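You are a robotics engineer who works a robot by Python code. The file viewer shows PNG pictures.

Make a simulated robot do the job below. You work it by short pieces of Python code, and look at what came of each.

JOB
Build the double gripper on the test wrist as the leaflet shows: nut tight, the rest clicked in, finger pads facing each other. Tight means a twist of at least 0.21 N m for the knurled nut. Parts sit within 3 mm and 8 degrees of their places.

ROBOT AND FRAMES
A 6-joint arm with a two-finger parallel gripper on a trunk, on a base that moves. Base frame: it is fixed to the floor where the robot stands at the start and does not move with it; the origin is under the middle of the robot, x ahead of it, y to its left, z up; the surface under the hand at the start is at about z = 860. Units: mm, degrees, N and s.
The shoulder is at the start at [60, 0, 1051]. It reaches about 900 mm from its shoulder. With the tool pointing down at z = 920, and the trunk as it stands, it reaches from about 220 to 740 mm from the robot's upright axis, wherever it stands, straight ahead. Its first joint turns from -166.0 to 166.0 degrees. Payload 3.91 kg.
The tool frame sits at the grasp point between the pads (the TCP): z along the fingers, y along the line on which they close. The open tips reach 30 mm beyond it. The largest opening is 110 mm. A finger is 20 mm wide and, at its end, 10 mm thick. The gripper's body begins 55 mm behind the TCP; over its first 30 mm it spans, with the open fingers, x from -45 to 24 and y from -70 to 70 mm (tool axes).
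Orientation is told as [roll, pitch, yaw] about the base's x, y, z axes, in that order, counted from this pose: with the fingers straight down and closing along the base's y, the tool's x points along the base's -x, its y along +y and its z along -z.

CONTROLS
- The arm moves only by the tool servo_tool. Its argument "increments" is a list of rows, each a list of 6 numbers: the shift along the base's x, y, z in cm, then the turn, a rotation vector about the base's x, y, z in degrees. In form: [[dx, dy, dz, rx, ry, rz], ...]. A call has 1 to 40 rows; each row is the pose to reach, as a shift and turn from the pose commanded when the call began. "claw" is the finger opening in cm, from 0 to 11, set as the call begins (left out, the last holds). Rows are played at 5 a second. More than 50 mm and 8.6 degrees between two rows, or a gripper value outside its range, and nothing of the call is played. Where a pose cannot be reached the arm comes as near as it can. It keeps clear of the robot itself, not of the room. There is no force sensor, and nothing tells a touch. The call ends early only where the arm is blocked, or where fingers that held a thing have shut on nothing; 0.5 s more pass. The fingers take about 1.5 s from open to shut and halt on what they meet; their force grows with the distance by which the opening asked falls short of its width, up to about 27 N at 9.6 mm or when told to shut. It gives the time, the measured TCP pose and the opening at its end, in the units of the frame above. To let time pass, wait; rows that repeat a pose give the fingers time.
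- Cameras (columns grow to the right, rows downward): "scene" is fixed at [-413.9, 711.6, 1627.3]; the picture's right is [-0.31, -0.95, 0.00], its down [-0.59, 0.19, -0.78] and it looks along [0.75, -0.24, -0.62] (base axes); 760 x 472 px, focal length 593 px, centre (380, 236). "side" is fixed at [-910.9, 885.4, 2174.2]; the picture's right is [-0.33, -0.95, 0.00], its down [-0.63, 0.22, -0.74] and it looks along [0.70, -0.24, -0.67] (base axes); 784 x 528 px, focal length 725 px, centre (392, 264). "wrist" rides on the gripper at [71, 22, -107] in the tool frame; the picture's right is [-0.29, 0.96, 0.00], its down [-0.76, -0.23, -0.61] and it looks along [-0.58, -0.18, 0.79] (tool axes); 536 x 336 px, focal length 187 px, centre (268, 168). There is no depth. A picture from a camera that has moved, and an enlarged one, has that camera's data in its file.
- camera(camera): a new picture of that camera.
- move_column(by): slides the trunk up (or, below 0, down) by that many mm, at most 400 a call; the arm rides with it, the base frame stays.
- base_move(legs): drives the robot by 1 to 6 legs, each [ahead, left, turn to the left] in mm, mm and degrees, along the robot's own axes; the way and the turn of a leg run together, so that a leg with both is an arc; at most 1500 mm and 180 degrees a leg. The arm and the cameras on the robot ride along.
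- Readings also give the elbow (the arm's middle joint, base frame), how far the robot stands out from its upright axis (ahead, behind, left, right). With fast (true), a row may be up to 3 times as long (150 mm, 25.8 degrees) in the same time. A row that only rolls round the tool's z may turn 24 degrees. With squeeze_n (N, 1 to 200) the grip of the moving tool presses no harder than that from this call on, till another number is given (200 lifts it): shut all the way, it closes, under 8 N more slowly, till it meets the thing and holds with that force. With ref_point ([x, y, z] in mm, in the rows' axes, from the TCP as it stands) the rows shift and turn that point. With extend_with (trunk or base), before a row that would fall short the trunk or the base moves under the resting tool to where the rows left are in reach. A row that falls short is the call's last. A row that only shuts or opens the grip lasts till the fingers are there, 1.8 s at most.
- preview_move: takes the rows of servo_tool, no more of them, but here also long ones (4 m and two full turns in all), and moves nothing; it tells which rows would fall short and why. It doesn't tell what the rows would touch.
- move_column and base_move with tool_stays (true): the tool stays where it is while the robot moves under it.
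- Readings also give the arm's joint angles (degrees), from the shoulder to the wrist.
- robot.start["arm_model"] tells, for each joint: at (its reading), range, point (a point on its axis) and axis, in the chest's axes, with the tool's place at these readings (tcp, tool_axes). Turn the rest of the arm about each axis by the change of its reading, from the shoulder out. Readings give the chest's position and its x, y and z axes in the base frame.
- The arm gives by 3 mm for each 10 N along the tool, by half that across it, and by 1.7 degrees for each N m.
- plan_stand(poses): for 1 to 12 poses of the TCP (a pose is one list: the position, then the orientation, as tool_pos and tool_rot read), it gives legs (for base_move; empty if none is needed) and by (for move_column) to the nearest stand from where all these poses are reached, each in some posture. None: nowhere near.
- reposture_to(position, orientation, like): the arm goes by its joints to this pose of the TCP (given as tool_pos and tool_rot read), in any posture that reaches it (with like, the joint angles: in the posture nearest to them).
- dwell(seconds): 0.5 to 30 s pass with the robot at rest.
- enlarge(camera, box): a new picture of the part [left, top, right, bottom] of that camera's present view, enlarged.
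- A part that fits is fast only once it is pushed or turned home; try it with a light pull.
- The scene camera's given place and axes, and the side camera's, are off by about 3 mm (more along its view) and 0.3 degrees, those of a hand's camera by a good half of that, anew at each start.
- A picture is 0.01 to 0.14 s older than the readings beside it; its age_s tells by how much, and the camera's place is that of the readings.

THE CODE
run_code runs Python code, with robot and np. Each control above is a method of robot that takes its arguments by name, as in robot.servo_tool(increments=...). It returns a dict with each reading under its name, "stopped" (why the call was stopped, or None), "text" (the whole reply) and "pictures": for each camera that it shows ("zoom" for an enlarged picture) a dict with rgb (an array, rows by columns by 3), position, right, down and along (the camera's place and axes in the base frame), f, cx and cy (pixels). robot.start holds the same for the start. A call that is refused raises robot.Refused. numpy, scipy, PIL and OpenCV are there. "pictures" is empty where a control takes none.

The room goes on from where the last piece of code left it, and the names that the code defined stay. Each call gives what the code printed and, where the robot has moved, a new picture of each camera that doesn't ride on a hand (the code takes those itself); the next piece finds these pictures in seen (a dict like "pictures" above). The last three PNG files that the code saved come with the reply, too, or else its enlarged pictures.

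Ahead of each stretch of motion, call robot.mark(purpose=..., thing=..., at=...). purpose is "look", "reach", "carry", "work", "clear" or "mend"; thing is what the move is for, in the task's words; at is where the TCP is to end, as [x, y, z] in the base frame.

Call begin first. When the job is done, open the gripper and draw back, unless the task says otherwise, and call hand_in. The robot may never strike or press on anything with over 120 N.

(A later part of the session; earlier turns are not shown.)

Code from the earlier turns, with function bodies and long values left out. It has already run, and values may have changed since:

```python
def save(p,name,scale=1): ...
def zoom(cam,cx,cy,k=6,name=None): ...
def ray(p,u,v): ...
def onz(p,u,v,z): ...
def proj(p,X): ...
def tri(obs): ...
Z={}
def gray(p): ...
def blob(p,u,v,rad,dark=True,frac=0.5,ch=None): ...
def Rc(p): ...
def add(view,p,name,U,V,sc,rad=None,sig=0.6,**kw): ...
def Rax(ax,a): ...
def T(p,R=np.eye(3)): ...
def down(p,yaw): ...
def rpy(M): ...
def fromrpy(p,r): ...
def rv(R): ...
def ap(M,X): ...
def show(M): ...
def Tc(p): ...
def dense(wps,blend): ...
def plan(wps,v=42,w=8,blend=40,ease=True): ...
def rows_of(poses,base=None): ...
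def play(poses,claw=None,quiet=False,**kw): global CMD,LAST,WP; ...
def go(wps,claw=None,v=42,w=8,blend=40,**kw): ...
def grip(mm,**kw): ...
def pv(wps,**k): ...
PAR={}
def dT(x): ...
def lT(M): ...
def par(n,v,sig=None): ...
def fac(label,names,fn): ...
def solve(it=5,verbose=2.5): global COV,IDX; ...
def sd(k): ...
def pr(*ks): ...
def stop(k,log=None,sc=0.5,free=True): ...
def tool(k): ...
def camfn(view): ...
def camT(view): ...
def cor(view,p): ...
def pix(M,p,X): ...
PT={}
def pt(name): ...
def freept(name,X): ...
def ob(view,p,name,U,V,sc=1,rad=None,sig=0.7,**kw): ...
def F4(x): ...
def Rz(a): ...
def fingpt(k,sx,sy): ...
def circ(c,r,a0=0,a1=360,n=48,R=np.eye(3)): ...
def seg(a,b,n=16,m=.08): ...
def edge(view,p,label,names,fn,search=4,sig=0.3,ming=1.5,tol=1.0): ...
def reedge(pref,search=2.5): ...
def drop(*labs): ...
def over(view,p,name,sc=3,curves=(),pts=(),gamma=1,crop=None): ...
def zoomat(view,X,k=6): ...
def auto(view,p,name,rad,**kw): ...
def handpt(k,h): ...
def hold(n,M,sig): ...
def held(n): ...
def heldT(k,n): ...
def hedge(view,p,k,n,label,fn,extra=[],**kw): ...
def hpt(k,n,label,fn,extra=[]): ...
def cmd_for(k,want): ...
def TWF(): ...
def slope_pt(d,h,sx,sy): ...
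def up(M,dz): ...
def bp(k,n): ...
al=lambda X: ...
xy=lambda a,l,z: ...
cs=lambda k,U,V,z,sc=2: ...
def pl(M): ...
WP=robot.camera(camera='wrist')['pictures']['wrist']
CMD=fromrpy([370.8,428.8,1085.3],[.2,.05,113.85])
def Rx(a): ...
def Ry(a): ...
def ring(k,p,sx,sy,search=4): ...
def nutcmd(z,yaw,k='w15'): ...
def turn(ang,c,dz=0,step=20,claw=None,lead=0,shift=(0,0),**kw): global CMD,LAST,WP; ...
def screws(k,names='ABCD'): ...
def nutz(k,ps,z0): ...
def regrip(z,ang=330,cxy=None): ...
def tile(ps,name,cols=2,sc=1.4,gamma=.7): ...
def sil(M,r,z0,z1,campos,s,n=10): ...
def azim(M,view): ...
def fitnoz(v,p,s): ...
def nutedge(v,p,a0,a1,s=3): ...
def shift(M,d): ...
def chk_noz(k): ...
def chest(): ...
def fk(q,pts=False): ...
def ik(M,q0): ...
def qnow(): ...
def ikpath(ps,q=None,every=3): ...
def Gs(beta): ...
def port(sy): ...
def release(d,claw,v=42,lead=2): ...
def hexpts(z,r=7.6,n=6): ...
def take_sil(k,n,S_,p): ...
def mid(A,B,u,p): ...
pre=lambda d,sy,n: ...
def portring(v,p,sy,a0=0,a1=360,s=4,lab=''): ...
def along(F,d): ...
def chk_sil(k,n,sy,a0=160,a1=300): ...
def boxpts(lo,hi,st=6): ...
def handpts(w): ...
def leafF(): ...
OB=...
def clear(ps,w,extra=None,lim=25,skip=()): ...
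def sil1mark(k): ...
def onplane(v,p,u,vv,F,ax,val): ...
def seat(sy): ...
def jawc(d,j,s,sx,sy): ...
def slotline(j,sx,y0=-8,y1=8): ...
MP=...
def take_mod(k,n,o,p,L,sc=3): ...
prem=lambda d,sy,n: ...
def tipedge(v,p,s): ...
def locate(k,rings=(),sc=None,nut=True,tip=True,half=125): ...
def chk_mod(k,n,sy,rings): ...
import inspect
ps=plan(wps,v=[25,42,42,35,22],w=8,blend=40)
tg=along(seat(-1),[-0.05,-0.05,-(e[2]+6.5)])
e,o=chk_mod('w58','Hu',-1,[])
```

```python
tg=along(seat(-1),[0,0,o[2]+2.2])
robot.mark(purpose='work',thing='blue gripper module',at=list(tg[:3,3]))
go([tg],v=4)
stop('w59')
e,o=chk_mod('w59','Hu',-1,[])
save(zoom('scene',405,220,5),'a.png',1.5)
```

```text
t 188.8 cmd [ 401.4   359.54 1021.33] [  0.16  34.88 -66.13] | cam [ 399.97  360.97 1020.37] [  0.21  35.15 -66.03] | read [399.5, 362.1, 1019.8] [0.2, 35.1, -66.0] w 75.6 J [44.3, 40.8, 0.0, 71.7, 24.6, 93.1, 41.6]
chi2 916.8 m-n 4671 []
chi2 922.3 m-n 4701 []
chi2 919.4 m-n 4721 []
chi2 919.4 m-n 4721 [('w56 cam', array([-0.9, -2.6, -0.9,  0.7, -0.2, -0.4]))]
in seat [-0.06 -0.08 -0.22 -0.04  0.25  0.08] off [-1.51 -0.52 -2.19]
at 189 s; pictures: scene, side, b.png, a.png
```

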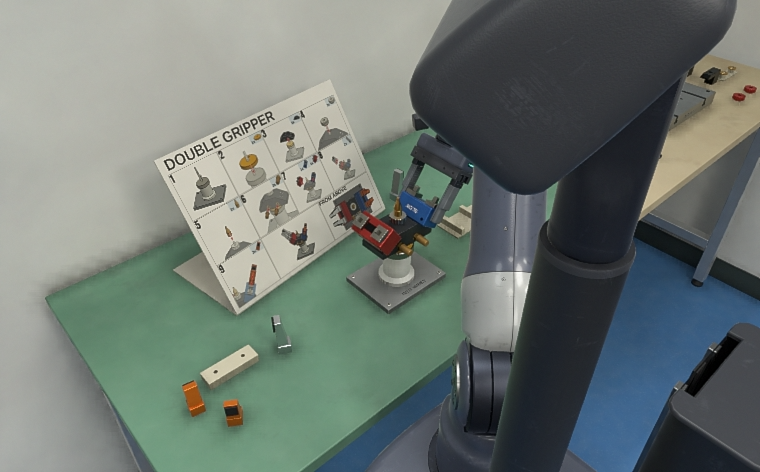

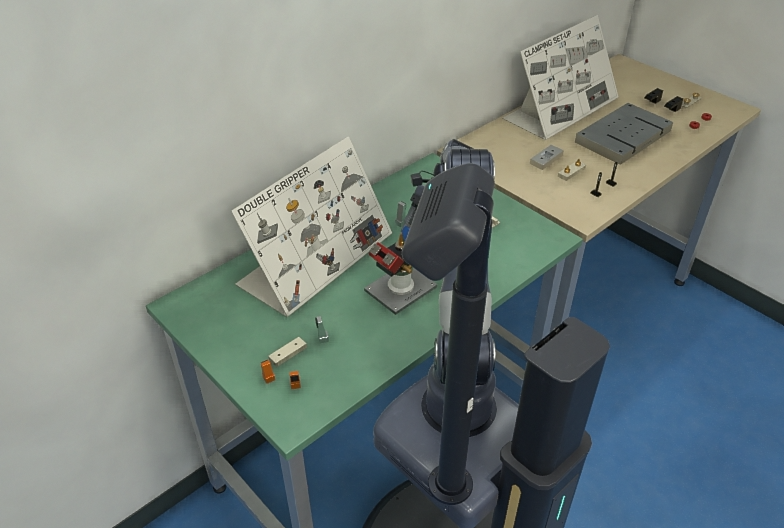

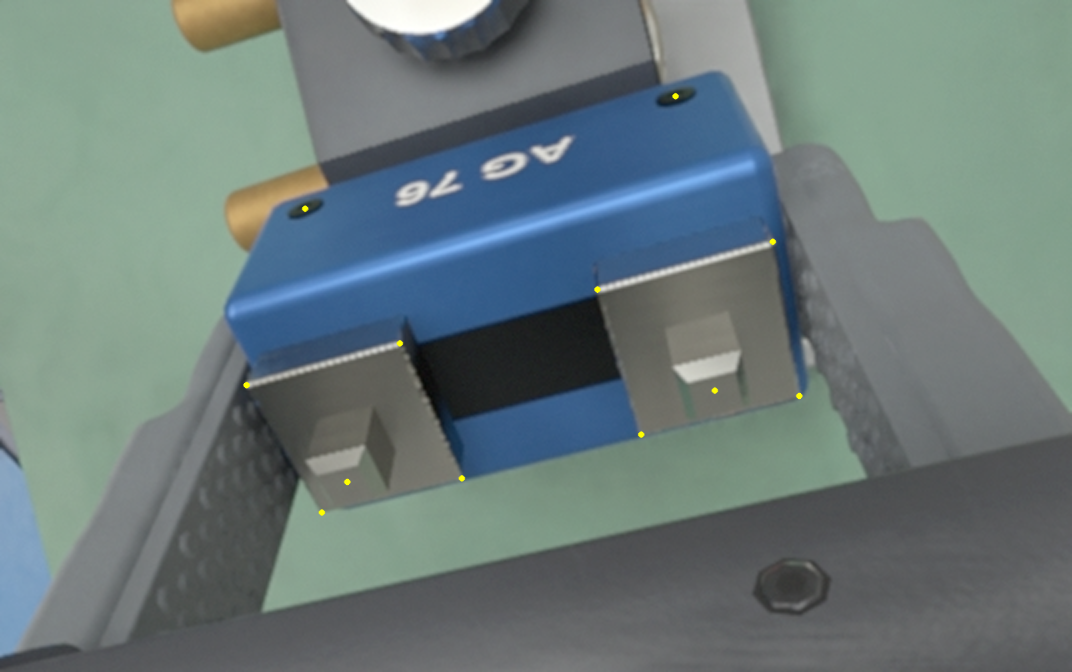

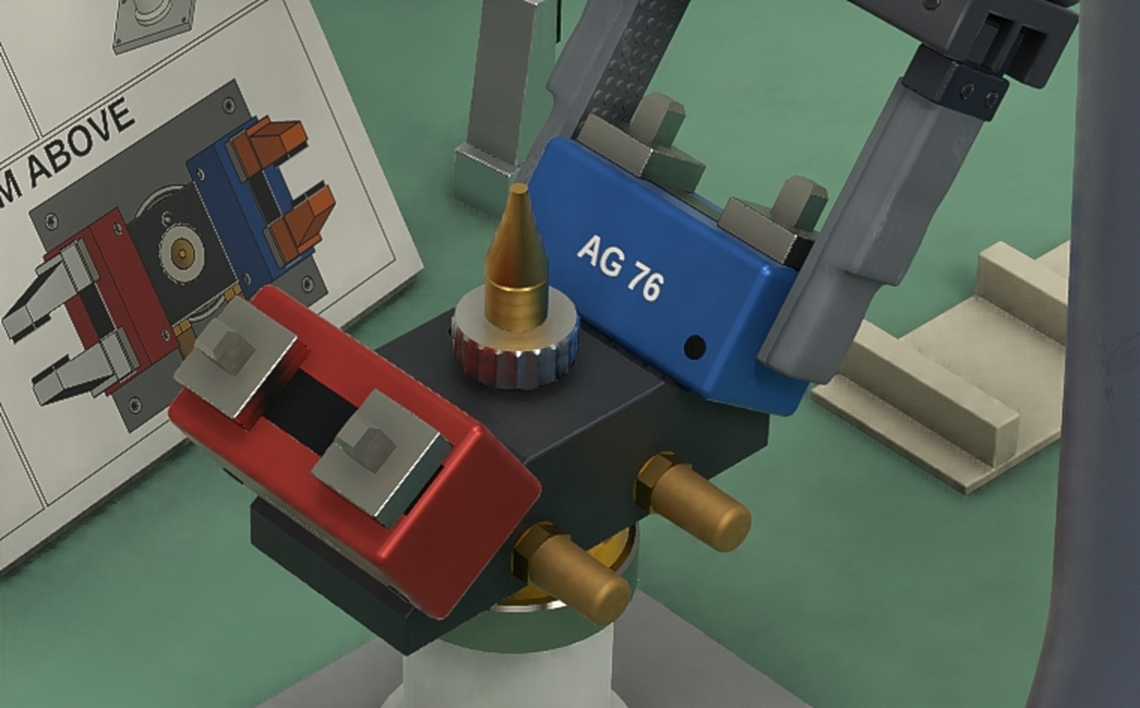

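```python
d=-CMD[:3,2]*58
robot.mark(purpose='clear',thing='blue gripper module',at=list(CMD[:3,3]+d))
release(d,96)
stop('w60')
locate('w60',[],sc=4)
save(WP,'a.png',2)
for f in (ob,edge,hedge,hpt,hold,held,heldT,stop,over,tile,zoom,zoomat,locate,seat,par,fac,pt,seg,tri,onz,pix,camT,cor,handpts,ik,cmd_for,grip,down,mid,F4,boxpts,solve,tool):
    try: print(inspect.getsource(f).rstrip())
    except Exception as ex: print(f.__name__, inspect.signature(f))
print(MP.keys(),PAR['md'],PAR['mj'],{k:OB[k][1:] for k in ('redm','redj','redt1','redt2','leaflet')})
```

```text
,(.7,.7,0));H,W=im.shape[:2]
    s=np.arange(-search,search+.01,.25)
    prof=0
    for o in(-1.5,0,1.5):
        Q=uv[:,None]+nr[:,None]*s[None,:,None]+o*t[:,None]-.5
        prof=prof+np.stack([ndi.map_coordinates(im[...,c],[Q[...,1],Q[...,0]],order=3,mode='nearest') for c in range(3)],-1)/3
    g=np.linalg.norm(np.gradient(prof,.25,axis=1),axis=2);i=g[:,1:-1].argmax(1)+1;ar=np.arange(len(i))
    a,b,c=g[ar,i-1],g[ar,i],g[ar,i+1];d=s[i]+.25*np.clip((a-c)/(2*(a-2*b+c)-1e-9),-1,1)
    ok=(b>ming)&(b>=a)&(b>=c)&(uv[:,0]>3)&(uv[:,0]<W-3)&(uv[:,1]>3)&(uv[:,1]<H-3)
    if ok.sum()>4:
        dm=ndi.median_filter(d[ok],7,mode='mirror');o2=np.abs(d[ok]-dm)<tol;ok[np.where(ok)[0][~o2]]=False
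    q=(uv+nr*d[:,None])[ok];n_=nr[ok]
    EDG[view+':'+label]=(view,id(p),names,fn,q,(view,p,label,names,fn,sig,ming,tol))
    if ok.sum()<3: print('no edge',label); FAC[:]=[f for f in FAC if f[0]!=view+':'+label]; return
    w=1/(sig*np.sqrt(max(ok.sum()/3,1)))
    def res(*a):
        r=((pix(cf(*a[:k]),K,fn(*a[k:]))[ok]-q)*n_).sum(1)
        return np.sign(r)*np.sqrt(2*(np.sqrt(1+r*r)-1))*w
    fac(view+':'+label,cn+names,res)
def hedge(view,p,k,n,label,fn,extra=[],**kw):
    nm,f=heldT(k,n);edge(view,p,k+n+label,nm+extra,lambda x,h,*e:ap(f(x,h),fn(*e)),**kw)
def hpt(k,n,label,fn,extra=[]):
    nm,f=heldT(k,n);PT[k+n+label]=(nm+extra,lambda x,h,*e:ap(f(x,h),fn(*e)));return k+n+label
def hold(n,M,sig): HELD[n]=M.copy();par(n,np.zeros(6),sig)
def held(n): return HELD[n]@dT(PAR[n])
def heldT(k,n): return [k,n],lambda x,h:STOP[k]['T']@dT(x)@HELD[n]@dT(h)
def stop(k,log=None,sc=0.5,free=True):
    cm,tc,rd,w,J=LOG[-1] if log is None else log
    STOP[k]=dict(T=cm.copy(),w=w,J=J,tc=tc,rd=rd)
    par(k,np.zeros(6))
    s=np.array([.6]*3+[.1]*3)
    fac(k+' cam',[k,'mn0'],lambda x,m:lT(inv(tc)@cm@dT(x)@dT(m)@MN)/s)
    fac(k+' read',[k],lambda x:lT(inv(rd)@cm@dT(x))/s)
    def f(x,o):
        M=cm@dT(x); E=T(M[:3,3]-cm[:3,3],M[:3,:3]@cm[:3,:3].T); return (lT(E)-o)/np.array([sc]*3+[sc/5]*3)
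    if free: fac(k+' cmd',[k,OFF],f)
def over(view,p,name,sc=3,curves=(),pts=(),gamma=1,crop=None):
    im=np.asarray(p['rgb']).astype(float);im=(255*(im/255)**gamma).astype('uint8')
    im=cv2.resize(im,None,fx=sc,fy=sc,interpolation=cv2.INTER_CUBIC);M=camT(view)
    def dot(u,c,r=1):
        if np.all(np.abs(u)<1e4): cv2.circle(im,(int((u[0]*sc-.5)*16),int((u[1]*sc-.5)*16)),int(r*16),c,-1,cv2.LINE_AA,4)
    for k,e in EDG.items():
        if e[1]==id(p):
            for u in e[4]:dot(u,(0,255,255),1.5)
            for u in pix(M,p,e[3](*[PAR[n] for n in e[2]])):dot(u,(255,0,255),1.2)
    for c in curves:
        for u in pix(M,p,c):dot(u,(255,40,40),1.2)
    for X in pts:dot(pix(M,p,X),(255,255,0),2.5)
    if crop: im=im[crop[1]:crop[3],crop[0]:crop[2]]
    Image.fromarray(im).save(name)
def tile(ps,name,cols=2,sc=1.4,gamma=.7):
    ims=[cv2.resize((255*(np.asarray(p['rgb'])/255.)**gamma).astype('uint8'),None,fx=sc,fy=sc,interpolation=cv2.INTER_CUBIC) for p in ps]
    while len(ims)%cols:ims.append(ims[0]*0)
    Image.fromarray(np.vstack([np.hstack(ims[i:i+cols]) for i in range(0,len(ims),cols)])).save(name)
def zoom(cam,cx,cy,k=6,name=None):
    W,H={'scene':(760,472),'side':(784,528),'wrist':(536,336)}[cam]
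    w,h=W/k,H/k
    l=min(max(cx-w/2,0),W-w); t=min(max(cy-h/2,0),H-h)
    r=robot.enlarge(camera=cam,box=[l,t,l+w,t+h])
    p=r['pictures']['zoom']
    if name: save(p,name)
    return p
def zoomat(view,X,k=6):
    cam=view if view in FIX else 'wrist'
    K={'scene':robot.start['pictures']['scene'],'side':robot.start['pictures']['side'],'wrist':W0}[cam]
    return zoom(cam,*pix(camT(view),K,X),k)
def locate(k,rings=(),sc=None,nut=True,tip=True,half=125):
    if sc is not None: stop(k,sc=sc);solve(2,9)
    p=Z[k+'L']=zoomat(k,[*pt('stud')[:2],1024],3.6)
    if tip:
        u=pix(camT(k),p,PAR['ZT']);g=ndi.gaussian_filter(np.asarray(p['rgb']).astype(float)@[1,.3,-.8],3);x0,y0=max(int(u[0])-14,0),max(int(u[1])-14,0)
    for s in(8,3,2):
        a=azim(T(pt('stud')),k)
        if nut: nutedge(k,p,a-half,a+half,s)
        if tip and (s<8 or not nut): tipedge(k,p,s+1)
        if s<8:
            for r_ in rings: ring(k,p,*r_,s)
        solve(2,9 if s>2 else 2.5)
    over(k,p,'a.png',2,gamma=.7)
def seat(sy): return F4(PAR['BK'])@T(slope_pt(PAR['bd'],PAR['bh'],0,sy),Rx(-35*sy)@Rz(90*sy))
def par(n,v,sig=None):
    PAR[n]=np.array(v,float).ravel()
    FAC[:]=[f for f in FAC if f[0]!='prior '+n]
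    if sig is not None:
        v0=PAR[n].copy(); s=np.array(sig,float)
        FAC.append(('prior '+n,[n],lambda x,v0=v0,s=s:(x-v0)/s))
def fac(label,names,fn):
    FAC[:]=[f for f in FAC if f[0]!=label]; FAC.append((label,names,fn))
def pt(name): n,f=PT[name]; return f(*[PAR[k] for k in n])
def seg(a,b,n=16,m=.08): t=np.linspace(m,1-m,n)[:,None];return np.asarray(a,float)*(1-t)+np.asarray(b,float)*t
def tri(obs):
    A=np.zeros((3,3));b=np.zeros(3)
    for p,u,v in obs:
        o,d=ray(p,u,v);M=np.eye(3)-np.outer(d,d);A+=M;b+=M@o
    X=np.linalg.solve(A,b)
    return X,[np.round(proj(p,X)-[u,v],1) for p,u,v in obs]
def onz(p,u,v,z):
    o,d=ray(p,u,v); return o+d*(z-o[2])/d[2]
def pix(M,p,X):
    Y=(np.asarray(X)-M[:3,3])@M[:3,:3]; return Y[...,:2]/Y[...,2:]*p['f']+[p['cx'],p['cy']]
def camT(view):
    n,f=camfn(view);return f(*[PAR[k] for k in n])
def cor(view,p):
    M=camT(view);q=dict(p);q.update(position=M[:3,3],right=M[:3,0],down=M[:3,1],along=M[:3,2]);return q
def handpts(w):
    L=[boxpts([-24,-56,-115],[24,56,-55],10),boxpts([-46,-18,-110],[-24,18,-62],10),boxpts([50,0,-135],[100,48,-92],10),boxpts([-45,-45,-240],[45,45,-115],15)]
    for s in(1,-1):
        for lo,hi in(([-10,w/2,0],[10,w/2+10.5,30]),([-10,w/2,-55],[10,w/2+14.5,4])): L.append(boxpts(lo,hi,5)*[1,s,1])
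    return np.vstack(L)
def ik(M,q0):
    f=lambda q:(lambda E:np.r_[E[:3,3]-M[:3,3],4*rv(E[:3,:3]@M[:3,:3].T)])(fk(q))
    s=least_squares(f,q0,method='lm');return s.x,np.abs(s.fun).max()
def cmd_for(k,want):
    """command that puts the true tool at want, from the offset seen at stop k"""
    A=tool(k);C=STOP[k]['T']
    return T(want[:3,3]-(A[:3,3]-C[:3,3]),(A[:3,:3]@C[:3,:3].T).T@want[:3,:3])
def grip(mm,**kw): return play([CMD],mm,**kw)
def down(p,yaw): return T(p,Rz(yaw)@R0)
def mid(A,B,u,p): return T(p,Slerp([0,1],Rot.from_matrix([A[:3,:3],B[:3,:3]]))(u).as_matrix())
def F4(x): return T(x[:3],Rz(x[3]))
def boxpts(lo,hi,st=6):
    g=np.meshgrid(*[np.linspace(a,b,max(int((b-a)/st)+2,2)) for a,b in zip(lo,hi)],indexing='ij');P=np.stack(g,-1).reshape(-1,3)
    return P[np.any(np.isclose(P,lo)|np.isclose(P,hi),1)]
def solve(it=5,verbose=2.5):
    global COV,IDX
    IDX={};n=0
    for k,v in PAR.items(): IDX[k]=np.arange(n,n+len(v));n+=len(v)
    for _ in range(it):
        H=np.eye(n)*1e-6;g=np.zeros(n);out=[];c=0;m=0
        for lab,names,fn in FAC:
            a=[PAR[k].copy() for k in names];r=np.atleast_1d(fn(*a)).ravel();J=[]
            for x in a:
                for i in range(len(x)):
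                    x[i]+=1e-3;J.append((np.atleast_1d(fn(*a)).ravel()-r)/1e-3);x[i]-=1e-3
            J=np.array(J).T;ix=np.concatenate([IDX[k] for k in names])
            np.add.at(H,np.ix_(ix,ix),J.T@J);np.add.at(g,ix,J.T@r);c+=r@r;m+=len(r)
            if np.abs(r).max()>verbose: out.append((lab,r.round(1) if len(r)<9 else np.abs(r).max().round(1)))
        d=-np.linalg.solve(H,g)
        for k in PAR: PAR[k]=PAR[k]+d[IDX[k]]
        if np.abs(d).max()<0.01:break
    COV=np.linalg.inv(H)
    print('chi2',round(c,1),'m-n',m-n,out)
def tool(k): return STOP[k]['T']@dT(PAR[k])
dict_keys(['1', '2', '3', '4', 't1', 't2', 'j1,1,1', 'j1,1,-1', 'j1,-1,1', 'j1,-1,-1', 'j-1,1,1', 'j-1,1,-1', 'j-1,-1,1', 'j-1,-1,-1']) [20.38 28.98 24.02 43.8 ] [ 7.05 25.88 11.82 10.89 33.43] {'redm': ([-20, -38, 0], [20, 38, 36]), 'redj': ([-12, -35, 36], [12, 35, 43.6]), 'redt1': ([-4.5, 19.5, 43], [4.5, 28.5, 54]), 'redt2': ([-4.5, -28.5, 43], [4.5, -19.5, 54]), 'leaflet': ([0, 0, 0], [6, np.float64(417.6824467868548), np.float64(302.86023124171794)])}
at 191 s; pictures: scene, side, a.png
```

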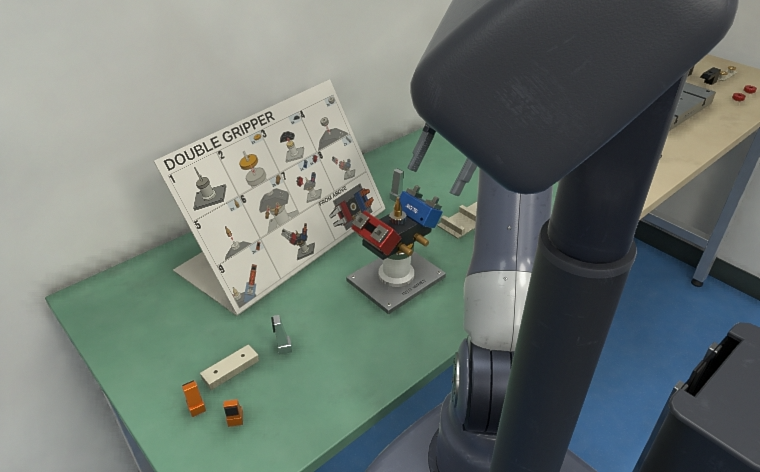

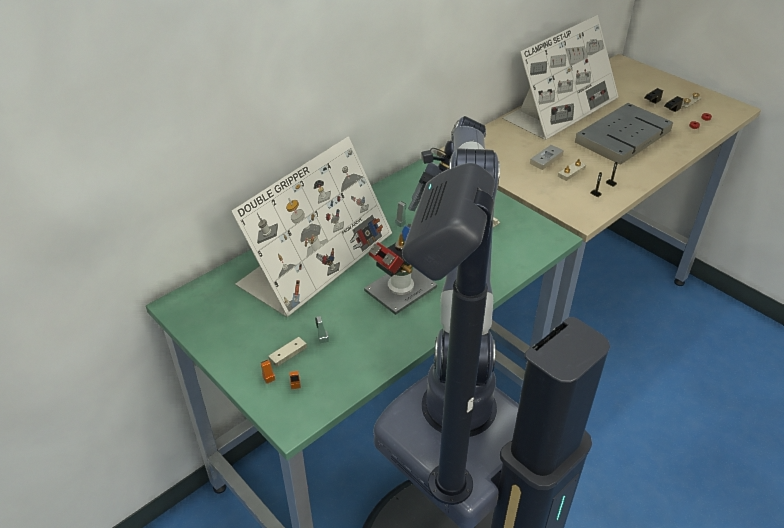

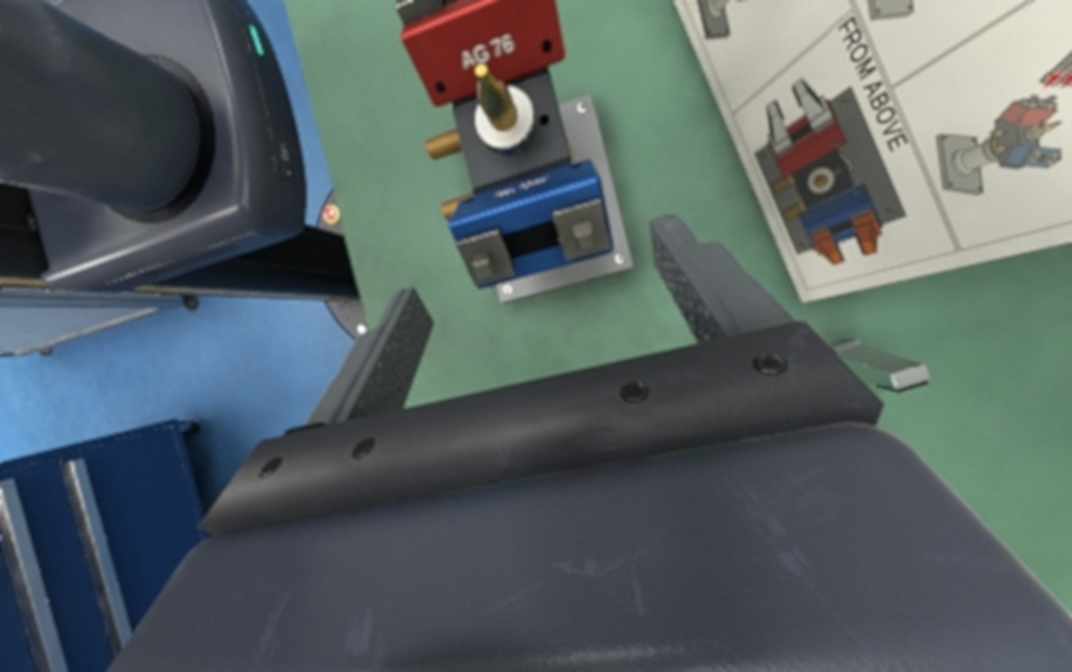

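```python
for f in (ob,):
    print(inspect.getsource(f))
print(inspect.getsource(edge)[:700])
Z['w60_g']=zoom('wrist',440,182,6)
Z['w60_m']=zoom('wrist',265,112,4)
Z['s60_g1']=zoom('scene',282,334,6);Z['s60_o']=zoom('scene',213,403,6);Z['s60_g2']=zoom('scene',398,186,6)
Z['d60_g1']=zoom('side',322,330,6);Z['d60_o']=zoom('side',281,375,6);Z['d60_g2']=zoom('side',401,213,6)
tile([Z[k] for k in('s60_g1','w6_g','w26_g','w34_g','w40_g')if Z[k]['rgb'].shape==Z['w6_g']['rgb'].shape],'a.png',2,1.4)
tile([Z[k] for k in('w36_g','w49_g','w56_g','w57_g')],'b.png',2,1.4)
tile([Z[k] for k in('s60_g1','s60_g2','s60_o')],'c.png',2,1.1)
```

```text
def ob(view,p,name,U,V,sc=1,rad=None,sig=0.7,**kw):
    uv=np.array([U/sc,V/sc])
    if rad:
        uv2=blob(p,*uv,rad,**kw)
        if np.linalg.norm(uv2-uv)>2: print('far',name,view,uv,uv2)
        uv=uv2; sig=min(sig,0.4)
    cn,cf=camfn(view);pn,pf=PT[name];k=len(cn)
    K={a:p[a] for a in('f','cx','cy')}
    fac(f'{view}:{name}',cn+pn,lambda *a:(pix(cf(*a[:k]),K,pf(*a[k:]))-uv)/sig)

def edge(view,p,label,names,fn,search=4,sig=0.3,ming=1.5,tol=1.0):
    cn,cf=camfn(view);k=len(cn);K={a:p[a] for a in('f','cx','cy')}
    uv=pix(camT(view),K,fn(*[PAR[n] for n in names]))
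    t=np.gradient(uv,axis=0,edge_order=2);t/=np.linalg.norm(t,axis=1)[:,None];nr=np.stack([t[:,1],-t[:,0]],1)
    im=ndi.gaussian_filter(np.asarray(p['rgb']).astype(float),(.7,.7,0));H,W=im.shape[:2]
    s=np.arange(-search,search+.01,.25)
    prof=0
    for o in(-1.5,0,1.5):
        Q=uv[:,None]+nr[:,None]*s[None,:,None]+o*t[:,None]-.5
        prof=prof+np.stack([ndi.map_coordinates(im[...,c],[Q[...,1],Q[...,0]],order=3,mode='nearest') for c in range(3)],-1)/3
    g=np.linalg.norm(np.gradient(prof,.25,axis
at 191 s; pictures: a.png, b.png, c.png
```

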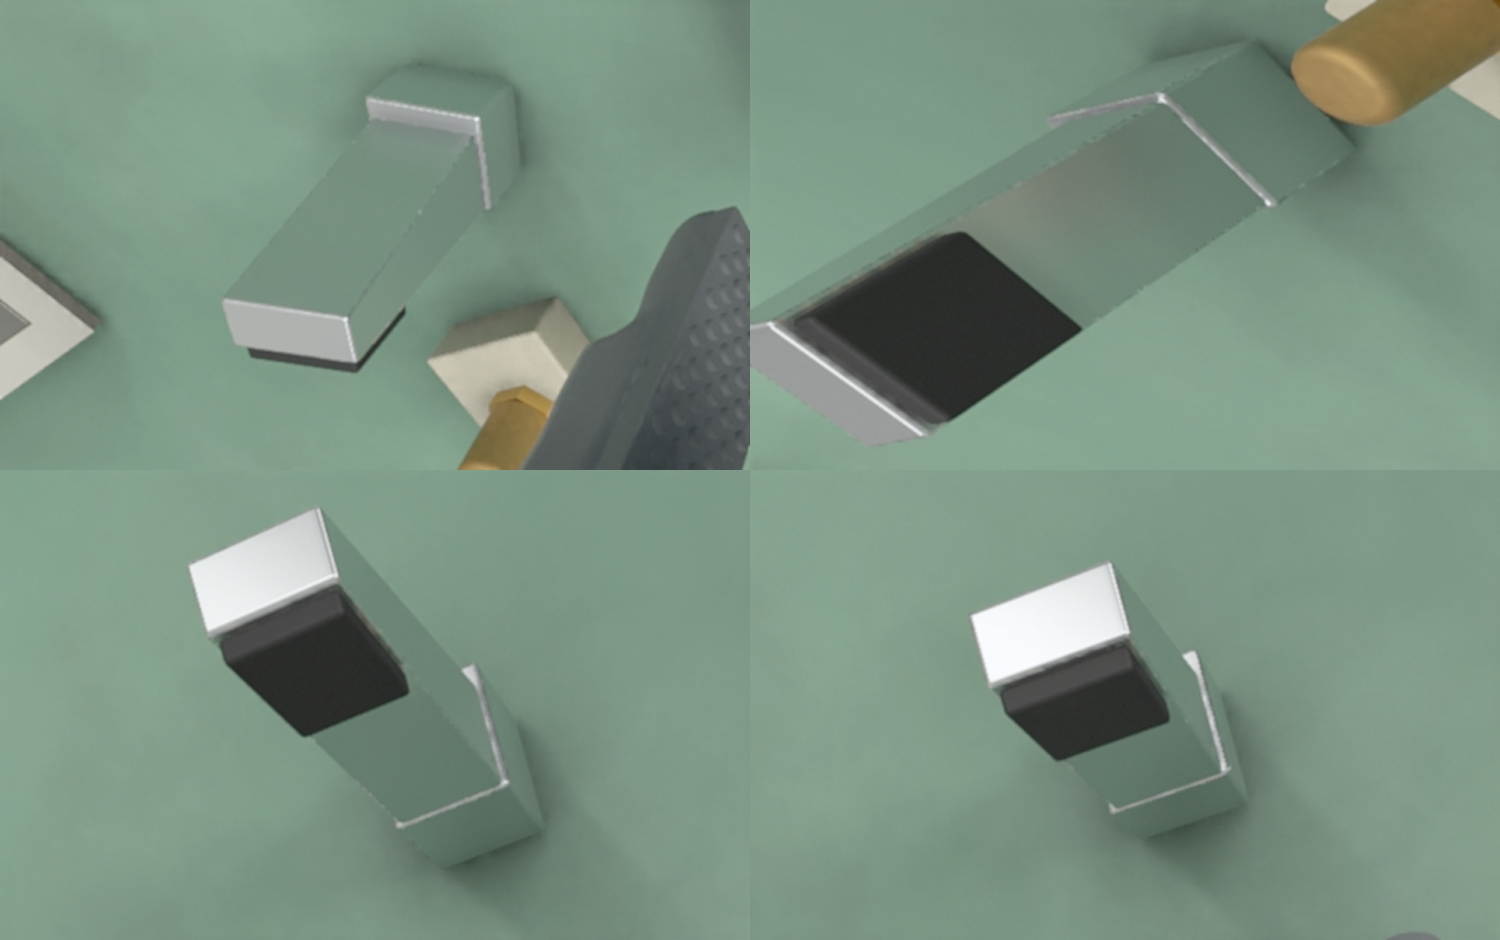

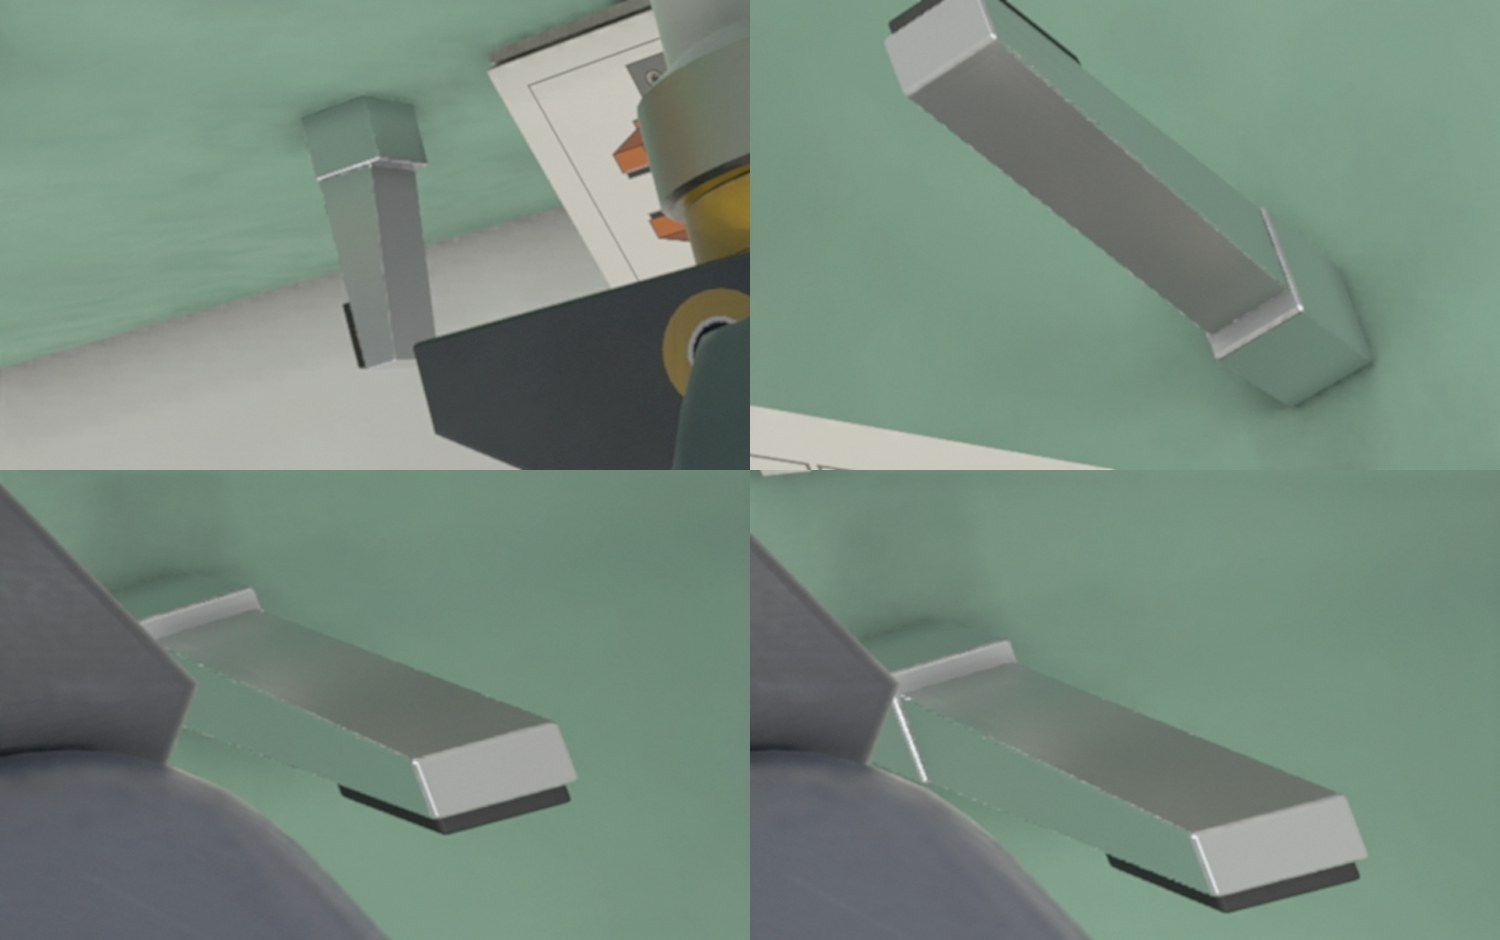

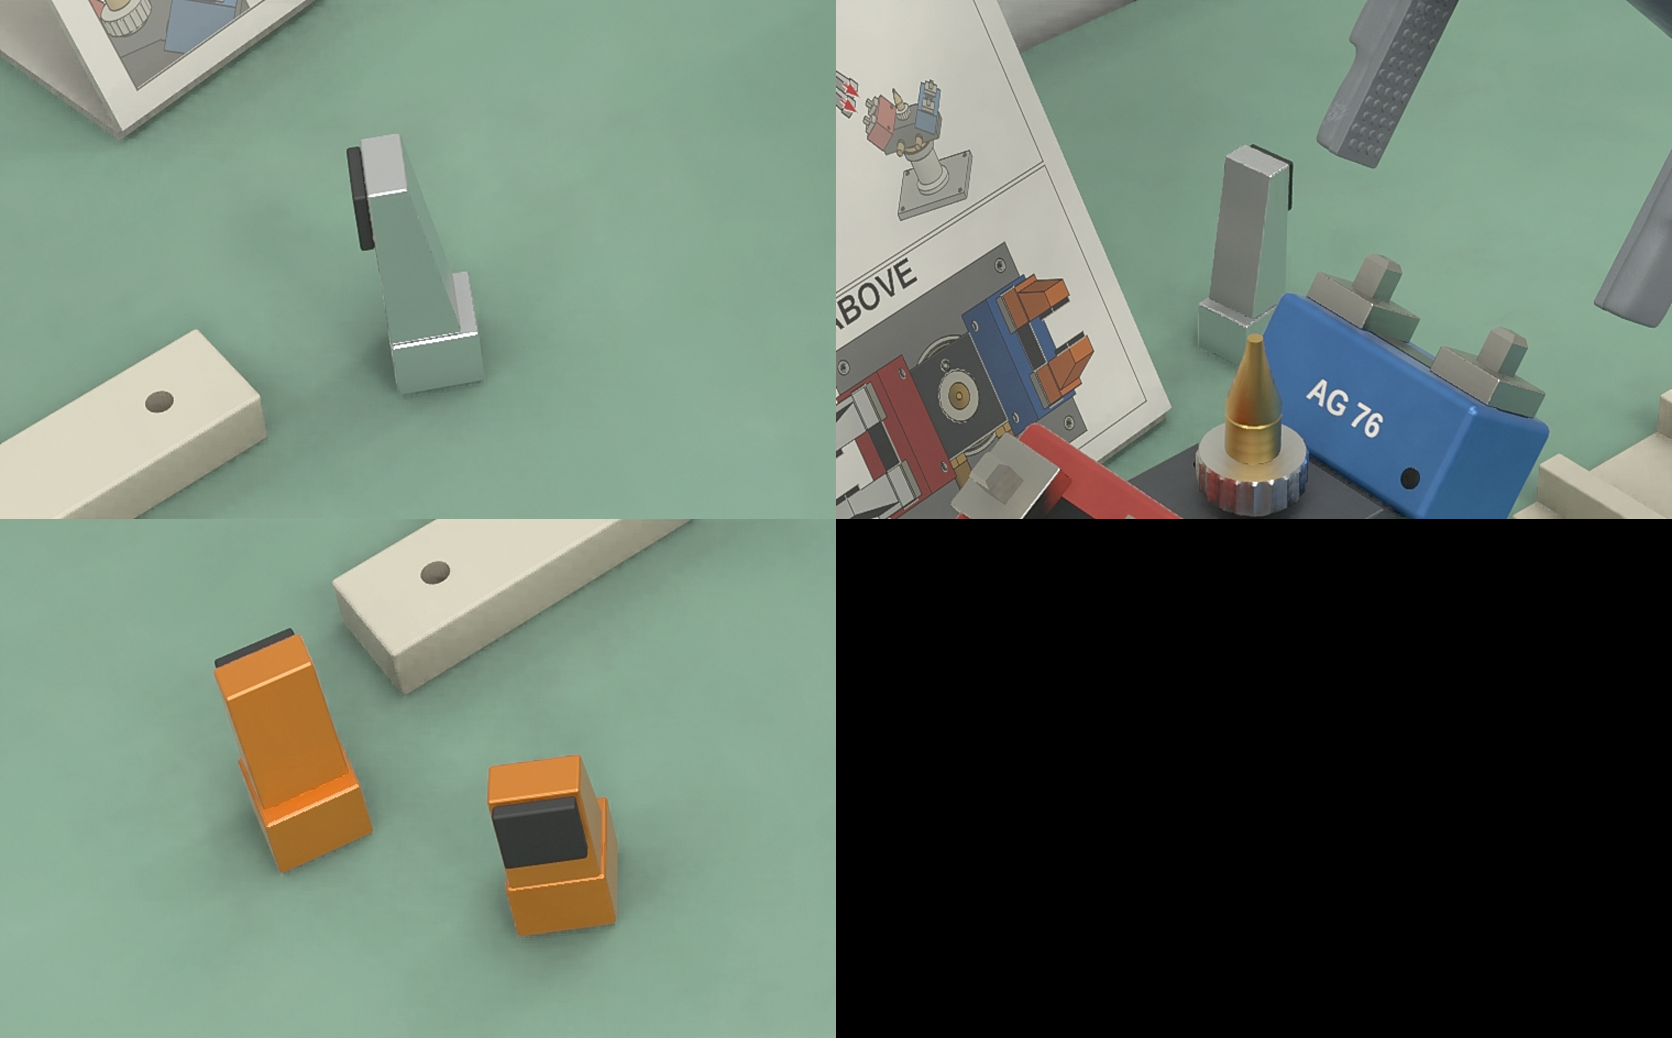

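```python
par('gd',[10,10,16,9,9.5,0.5,64],[3]*7)   # fx,fy,fh,by,xf,xb,H
par('od',[10,10,16,9,9.5,0.5,48],[3]*6+[6])
def fc(d,c):
    t,sx,sy=c[0],(1 if c[1]=='+' else -1),(1 if c[2]=='+' else -1)
    if t=='b':return np.array([sx*d[0],sy*d[1],0])
    if t=='f':return np.array([sx*d[0],sy*d[1],d[2]])
    return np.array([d[4] if sx>0 else d[5],sy*d[3],d[6]])
CN=[t+a+b for t in'bft' for a in'+-' for b in'+-']
def finger(n,x,y,yaw,dn):
    par(n,[x,y,860,yaw],[10,10,.4,30])
    for c in CN: PT[n+c]=([n,dn],lambda q,d,c=c:ap(F4(q),fc(d,c)))
finger('G1',267.5,658.3,90,'gd');finger('G2',629,333,-65,'gd')
def obs(view,p,n,L,sc,off=(0,0),sig=1.3):
    for c,U,V in L: ob(view,p,n+c,U-off[0],V-off[1],sc,sig=sig*(1.6 if c[0]=='b' else 1))
obs('scene',Z['s60_g1'],'G1',[('t+-',361,139),('t--',399,135),('t-+',407,191),('t++',369,196),('f++',392,346),('f-+',478,335),('f--',468,273),('b++',400,393),('b-+',483,380)],1.1)
obs('w6',Z['w6_g'],'G1',[('t--',222,299),('t-+',349,317),('t++',357,364),('t+-',236,345),('f--',366,97),('f-+',479,117),('f++',490,209),('b--',417,63),('b-+',513,82),('b++',521,165)],1.4)
obs('w34',Z['w34_g'],'G1',[('t--',188,565),('t-+',320,507),('t++',339,580),('t+-',209,637),('f-+',476,664),('f++',508,783),('f+-',398,827),('b++',543,828),('b+-',445,868)],1.4,(0,470))
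obs('w40',Z['w40_g'],'G1',[('t--',971,615),('t-+',1111,562),('t++',1130,636),('t+-',990,688),('f-+',1197,651),('f++',1229,771),('f+-',1111,812),('b++',1247,800)],1.4,(750,470))
obs('w26',Z['w26_g'],'G1',[('f++',1161,95),('f+-',1275,205),('f-+',1049,120),('t++',772,322),('t+-',929,434),('t--',868,445),('b++',1252,40),('b+-',1355,148)],1.4,(750,0),sig=2)
obs('scene',Z['s60_g2'],'G2',[('t-+',1225,160),('t++',1246,146),('t+-',1290,163),('t--',1270,178),('f-+',1199,305),('f--',1248,327),('b-+',1199,344)],1.1,(836,0))
obs('w49',Z['w49_g'],'G2',[('t++',885,40),('t-+',906,96),('t--',997,38),('f-+',1215,360),('f--',1304,309),('f+-',1265,207),('b-+',1292,405),('b--',1371,358)],1.4,(750,0))
obs('w56',Z['w56_g'],'G2',[('t--',413,759),('t-+',556,722),('t++',577,778),('t+-',437,819),('f-+',252,588)],1.4,(0,470))
obs('w57',Z['w57_g'],'G2',[('t--',1192,835),('t-+',1344,795),('t++',1368,855),('t+-',1217,896),('f-+',1008,640),('f+-',924,782)],1.4,(750,470))
obs('w36',Z['w36_g'],'G2',[('f+-',318,180),('f--',380,158),('f-+',427,163),('b+-',303,119),('b--',367,96),('b-+',413,104)],1.4)
solve(4)
pr('G1');pr('G2');pr('gd')
tile([Z[k] for k in('w26_o','w13_s','w34_o','w40_o')],'b.png',2,1.4)
```

```text
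chi2 1009.5 m-n 4935 [('w24 cam', array([ 0.4, -0.8, -2.5, -0.6,  0. , -0.2])), ('w6:G1b--', array([-3. ,  0.3]))]
G1 [267.27 657.95 860.03  85.26] +- [0.14 0.14 0.22 0.25]
G2 [628.6  334.28 860.13 -58.96] +- [0.37 0.18 0.27 0.31]
gd [10.53 10.6  17.32  9.68 10.81  1.21 71.25] +- [0.07 0.07 0.21 0.05 0.11 0.11 0.2 ]
at 191 s; pictures: b.png
```

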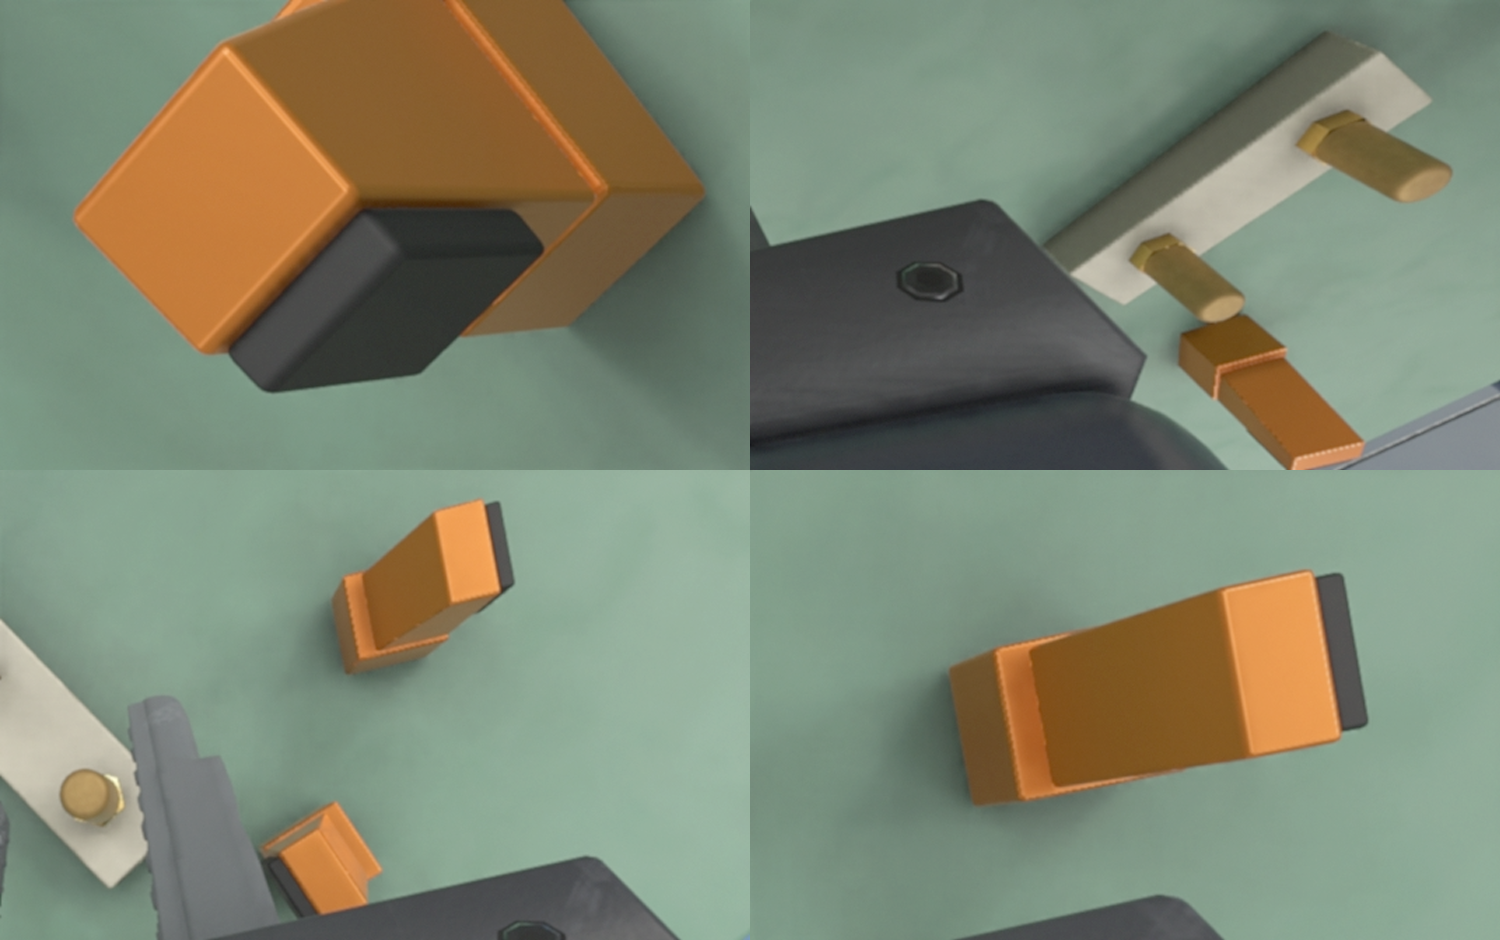

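```python
finger('O1',189.5,808,5,'od');finger('O2',151.4,754.6,170,'od')
obs('scene',Z['s60_o'],'O1',[('t++',215,670),('t+-',302,635),('t--',313,666),('t-+',227,700),('f++',239,762),('f-+',268,825),('f--',358,785),('b-+',283,872),('b--',373,832)],1.1,(0,519))
obs('scene',Z['s60_o'],'O2',[('t--',489,767),('t-+',581,756),('t++',580,792),('t+-',488,803),('f-+',607,799),('f++',605,877),('f+-',508,889),('b++',616,923),('b+-',518,936)],1.1,(0,519))
obs('w26',Z['w26_o'],'O1',[('t-+',226,42),('t++',357,190),('t+-',205,358),('t--',72,217),('f++',607,190),('b++',707,190),('b+-',570,326)],1.4,sig=3)
obs('w34',Z['w34_o'],'O2',[('t-+',435,510),('t++',483,499),('t+-',500,594),('t--',451,604),('f-+',343,576),('f--',358,657),('f+-',448,637),('b-+',333,602),('b--',347,675)],1.4,(0,470))
obs('w34',Z['w34_o'],'O1',[('t+-',280,852),('t--',320,825),('f--',335,801),('f-+',382,870),('f+-',261,848)],1.4,(0,470),sig=1.6)
obs('w40',Z['w40_o'],'O2',[('t-+',1222,589),('t++',1312,569),('t+-',1341,740),('t--',1252,757),('f-+',996,649),('f--',1021,800),('b-+',949,669),('b--',973,806)],1.4,(750,470),sig=1.6)
obs('w13',Z['w13_s'],'O2',[('f--',1218,366),('f-+',1286,350),('f+-',1215,397),('t--',1294,461),('t-+',1364,445),('b--',1182,334)],1.4,(750,0))
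solve(4)
for n in('O1','O2','od','G1','G2','gd'):pr(n)
def wire(F,d):
    L=[]
    for t in'bft':
        c=[fc(d,t+s) for s in('++','+-','--','-+')]
        L+=[ap(F,seg(c[i],c[(i+1)%4],10,0)) for i in range(4)]
    return L
over('w40',Z['w40_o'],'a.png',2,curves=wire(F4(PAR['O2']),PAR['od']),gamma=.7)
over('w34',Z['w34_g'],'b.png',2,curves=wire(F4(PAR['G1']),PAR['gd']),gamma=.7)
Q=[ap(seat(-1)@T([0,0,10]),f(PAR['md'],PAR['mj'])) for f in MP.values()]
over('w60',Z['w60_m'],'c.png',3,pts=Q,gamma=.7)
for n in('G1','G2','O1','O2'):print(n,al(PAR[n][:3]),PAR[n][3]-24)
print(seat(1).round(2),seat(-1).round(2))
print(LAST['text'])
```

```text
chi2 1057.9 m-n 5041 [('w24 cam', array([ 0.4, -0.8, -2.5, -0.7,  0. , -0.2])), ('w6:G1b--', array([-3. ,  0.3]))]
O1 [189.06 808.17 859.85  13.34] +- [0.19 0.18 0.25 0.35]
O2 [151.74 754.26 860.11 171.17] +- [0.18 0.16 0.25 0.3 ]
od [10.6  10.57 17.45  9.79 10.73  1.26 49.4 ] +- [0.1  0.08 0.28 0.07 0.13 0.13 0.27]
G1 [267.26 657.94 860.05  85.26] +- [0.13 0.14 0.21 0.25]
G2 [628.6  334.29 860.12 -58.96] +- [0.37 0.18 0.27 0.31]
gd [10.53 10.6  17.32  9.68 10.82  1.22 71.25] +- [0.07 0.07 0.21 0.05 0.11 0.11 0.2 ]
G1 [511.76 492.36 860.05] 61.26423214371694
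G2 [710.22  49.71 860.12] -82.95841120455475
O1 [501.42 661.4  859.85] -10.655265211425505
O2 [445.4  627.34 860.11] 147.17201840594262
[[ -0.33  -0.91  -0.23 356.39]
 [  0.75  -0.41   0.52 459.74]
 [ -0.57  -0.     0.82 985.03]
 [  0.     0.     0.     1.  ]] [[  0.33   0.91   0.23 389.82]
 [ -0.75   0.41  -0.52 384.64]
 [ -0.57   0.     0.82 985.03]
 [  0.     0.     0.     1.  ]]
time_s: 190.7
tool_pos: [413.0, 329.9, 1070.3]
tool_rot: [0.1, 35.1, -66.1]
gripper_width: 95.7
joint angles: [46.9, 41.3, 0.0, 61.8, 24.0, 102.7, 43.3]
elbow: [164.5, 346.0, 1343.1]
joints allow a turn about the tool's z of: [120.0, -210.0]
trunk travel left (down, up): [-491.0, 99.0]
robot x, y, heading: [-89.9, 404.9, 24.3]
stands out: [493.0, 296.0, 296.0, 460.0]
chest position: [-90.4, 406.8, 1051.1]
chest axes: [[0.9127, 0.4085, -0.0006], [-0.4085, 0.9127, 0.0004], [0.0007, -0.0001, 1.0]]
at 191 s; pictures: a.png, b.png, c.png
```

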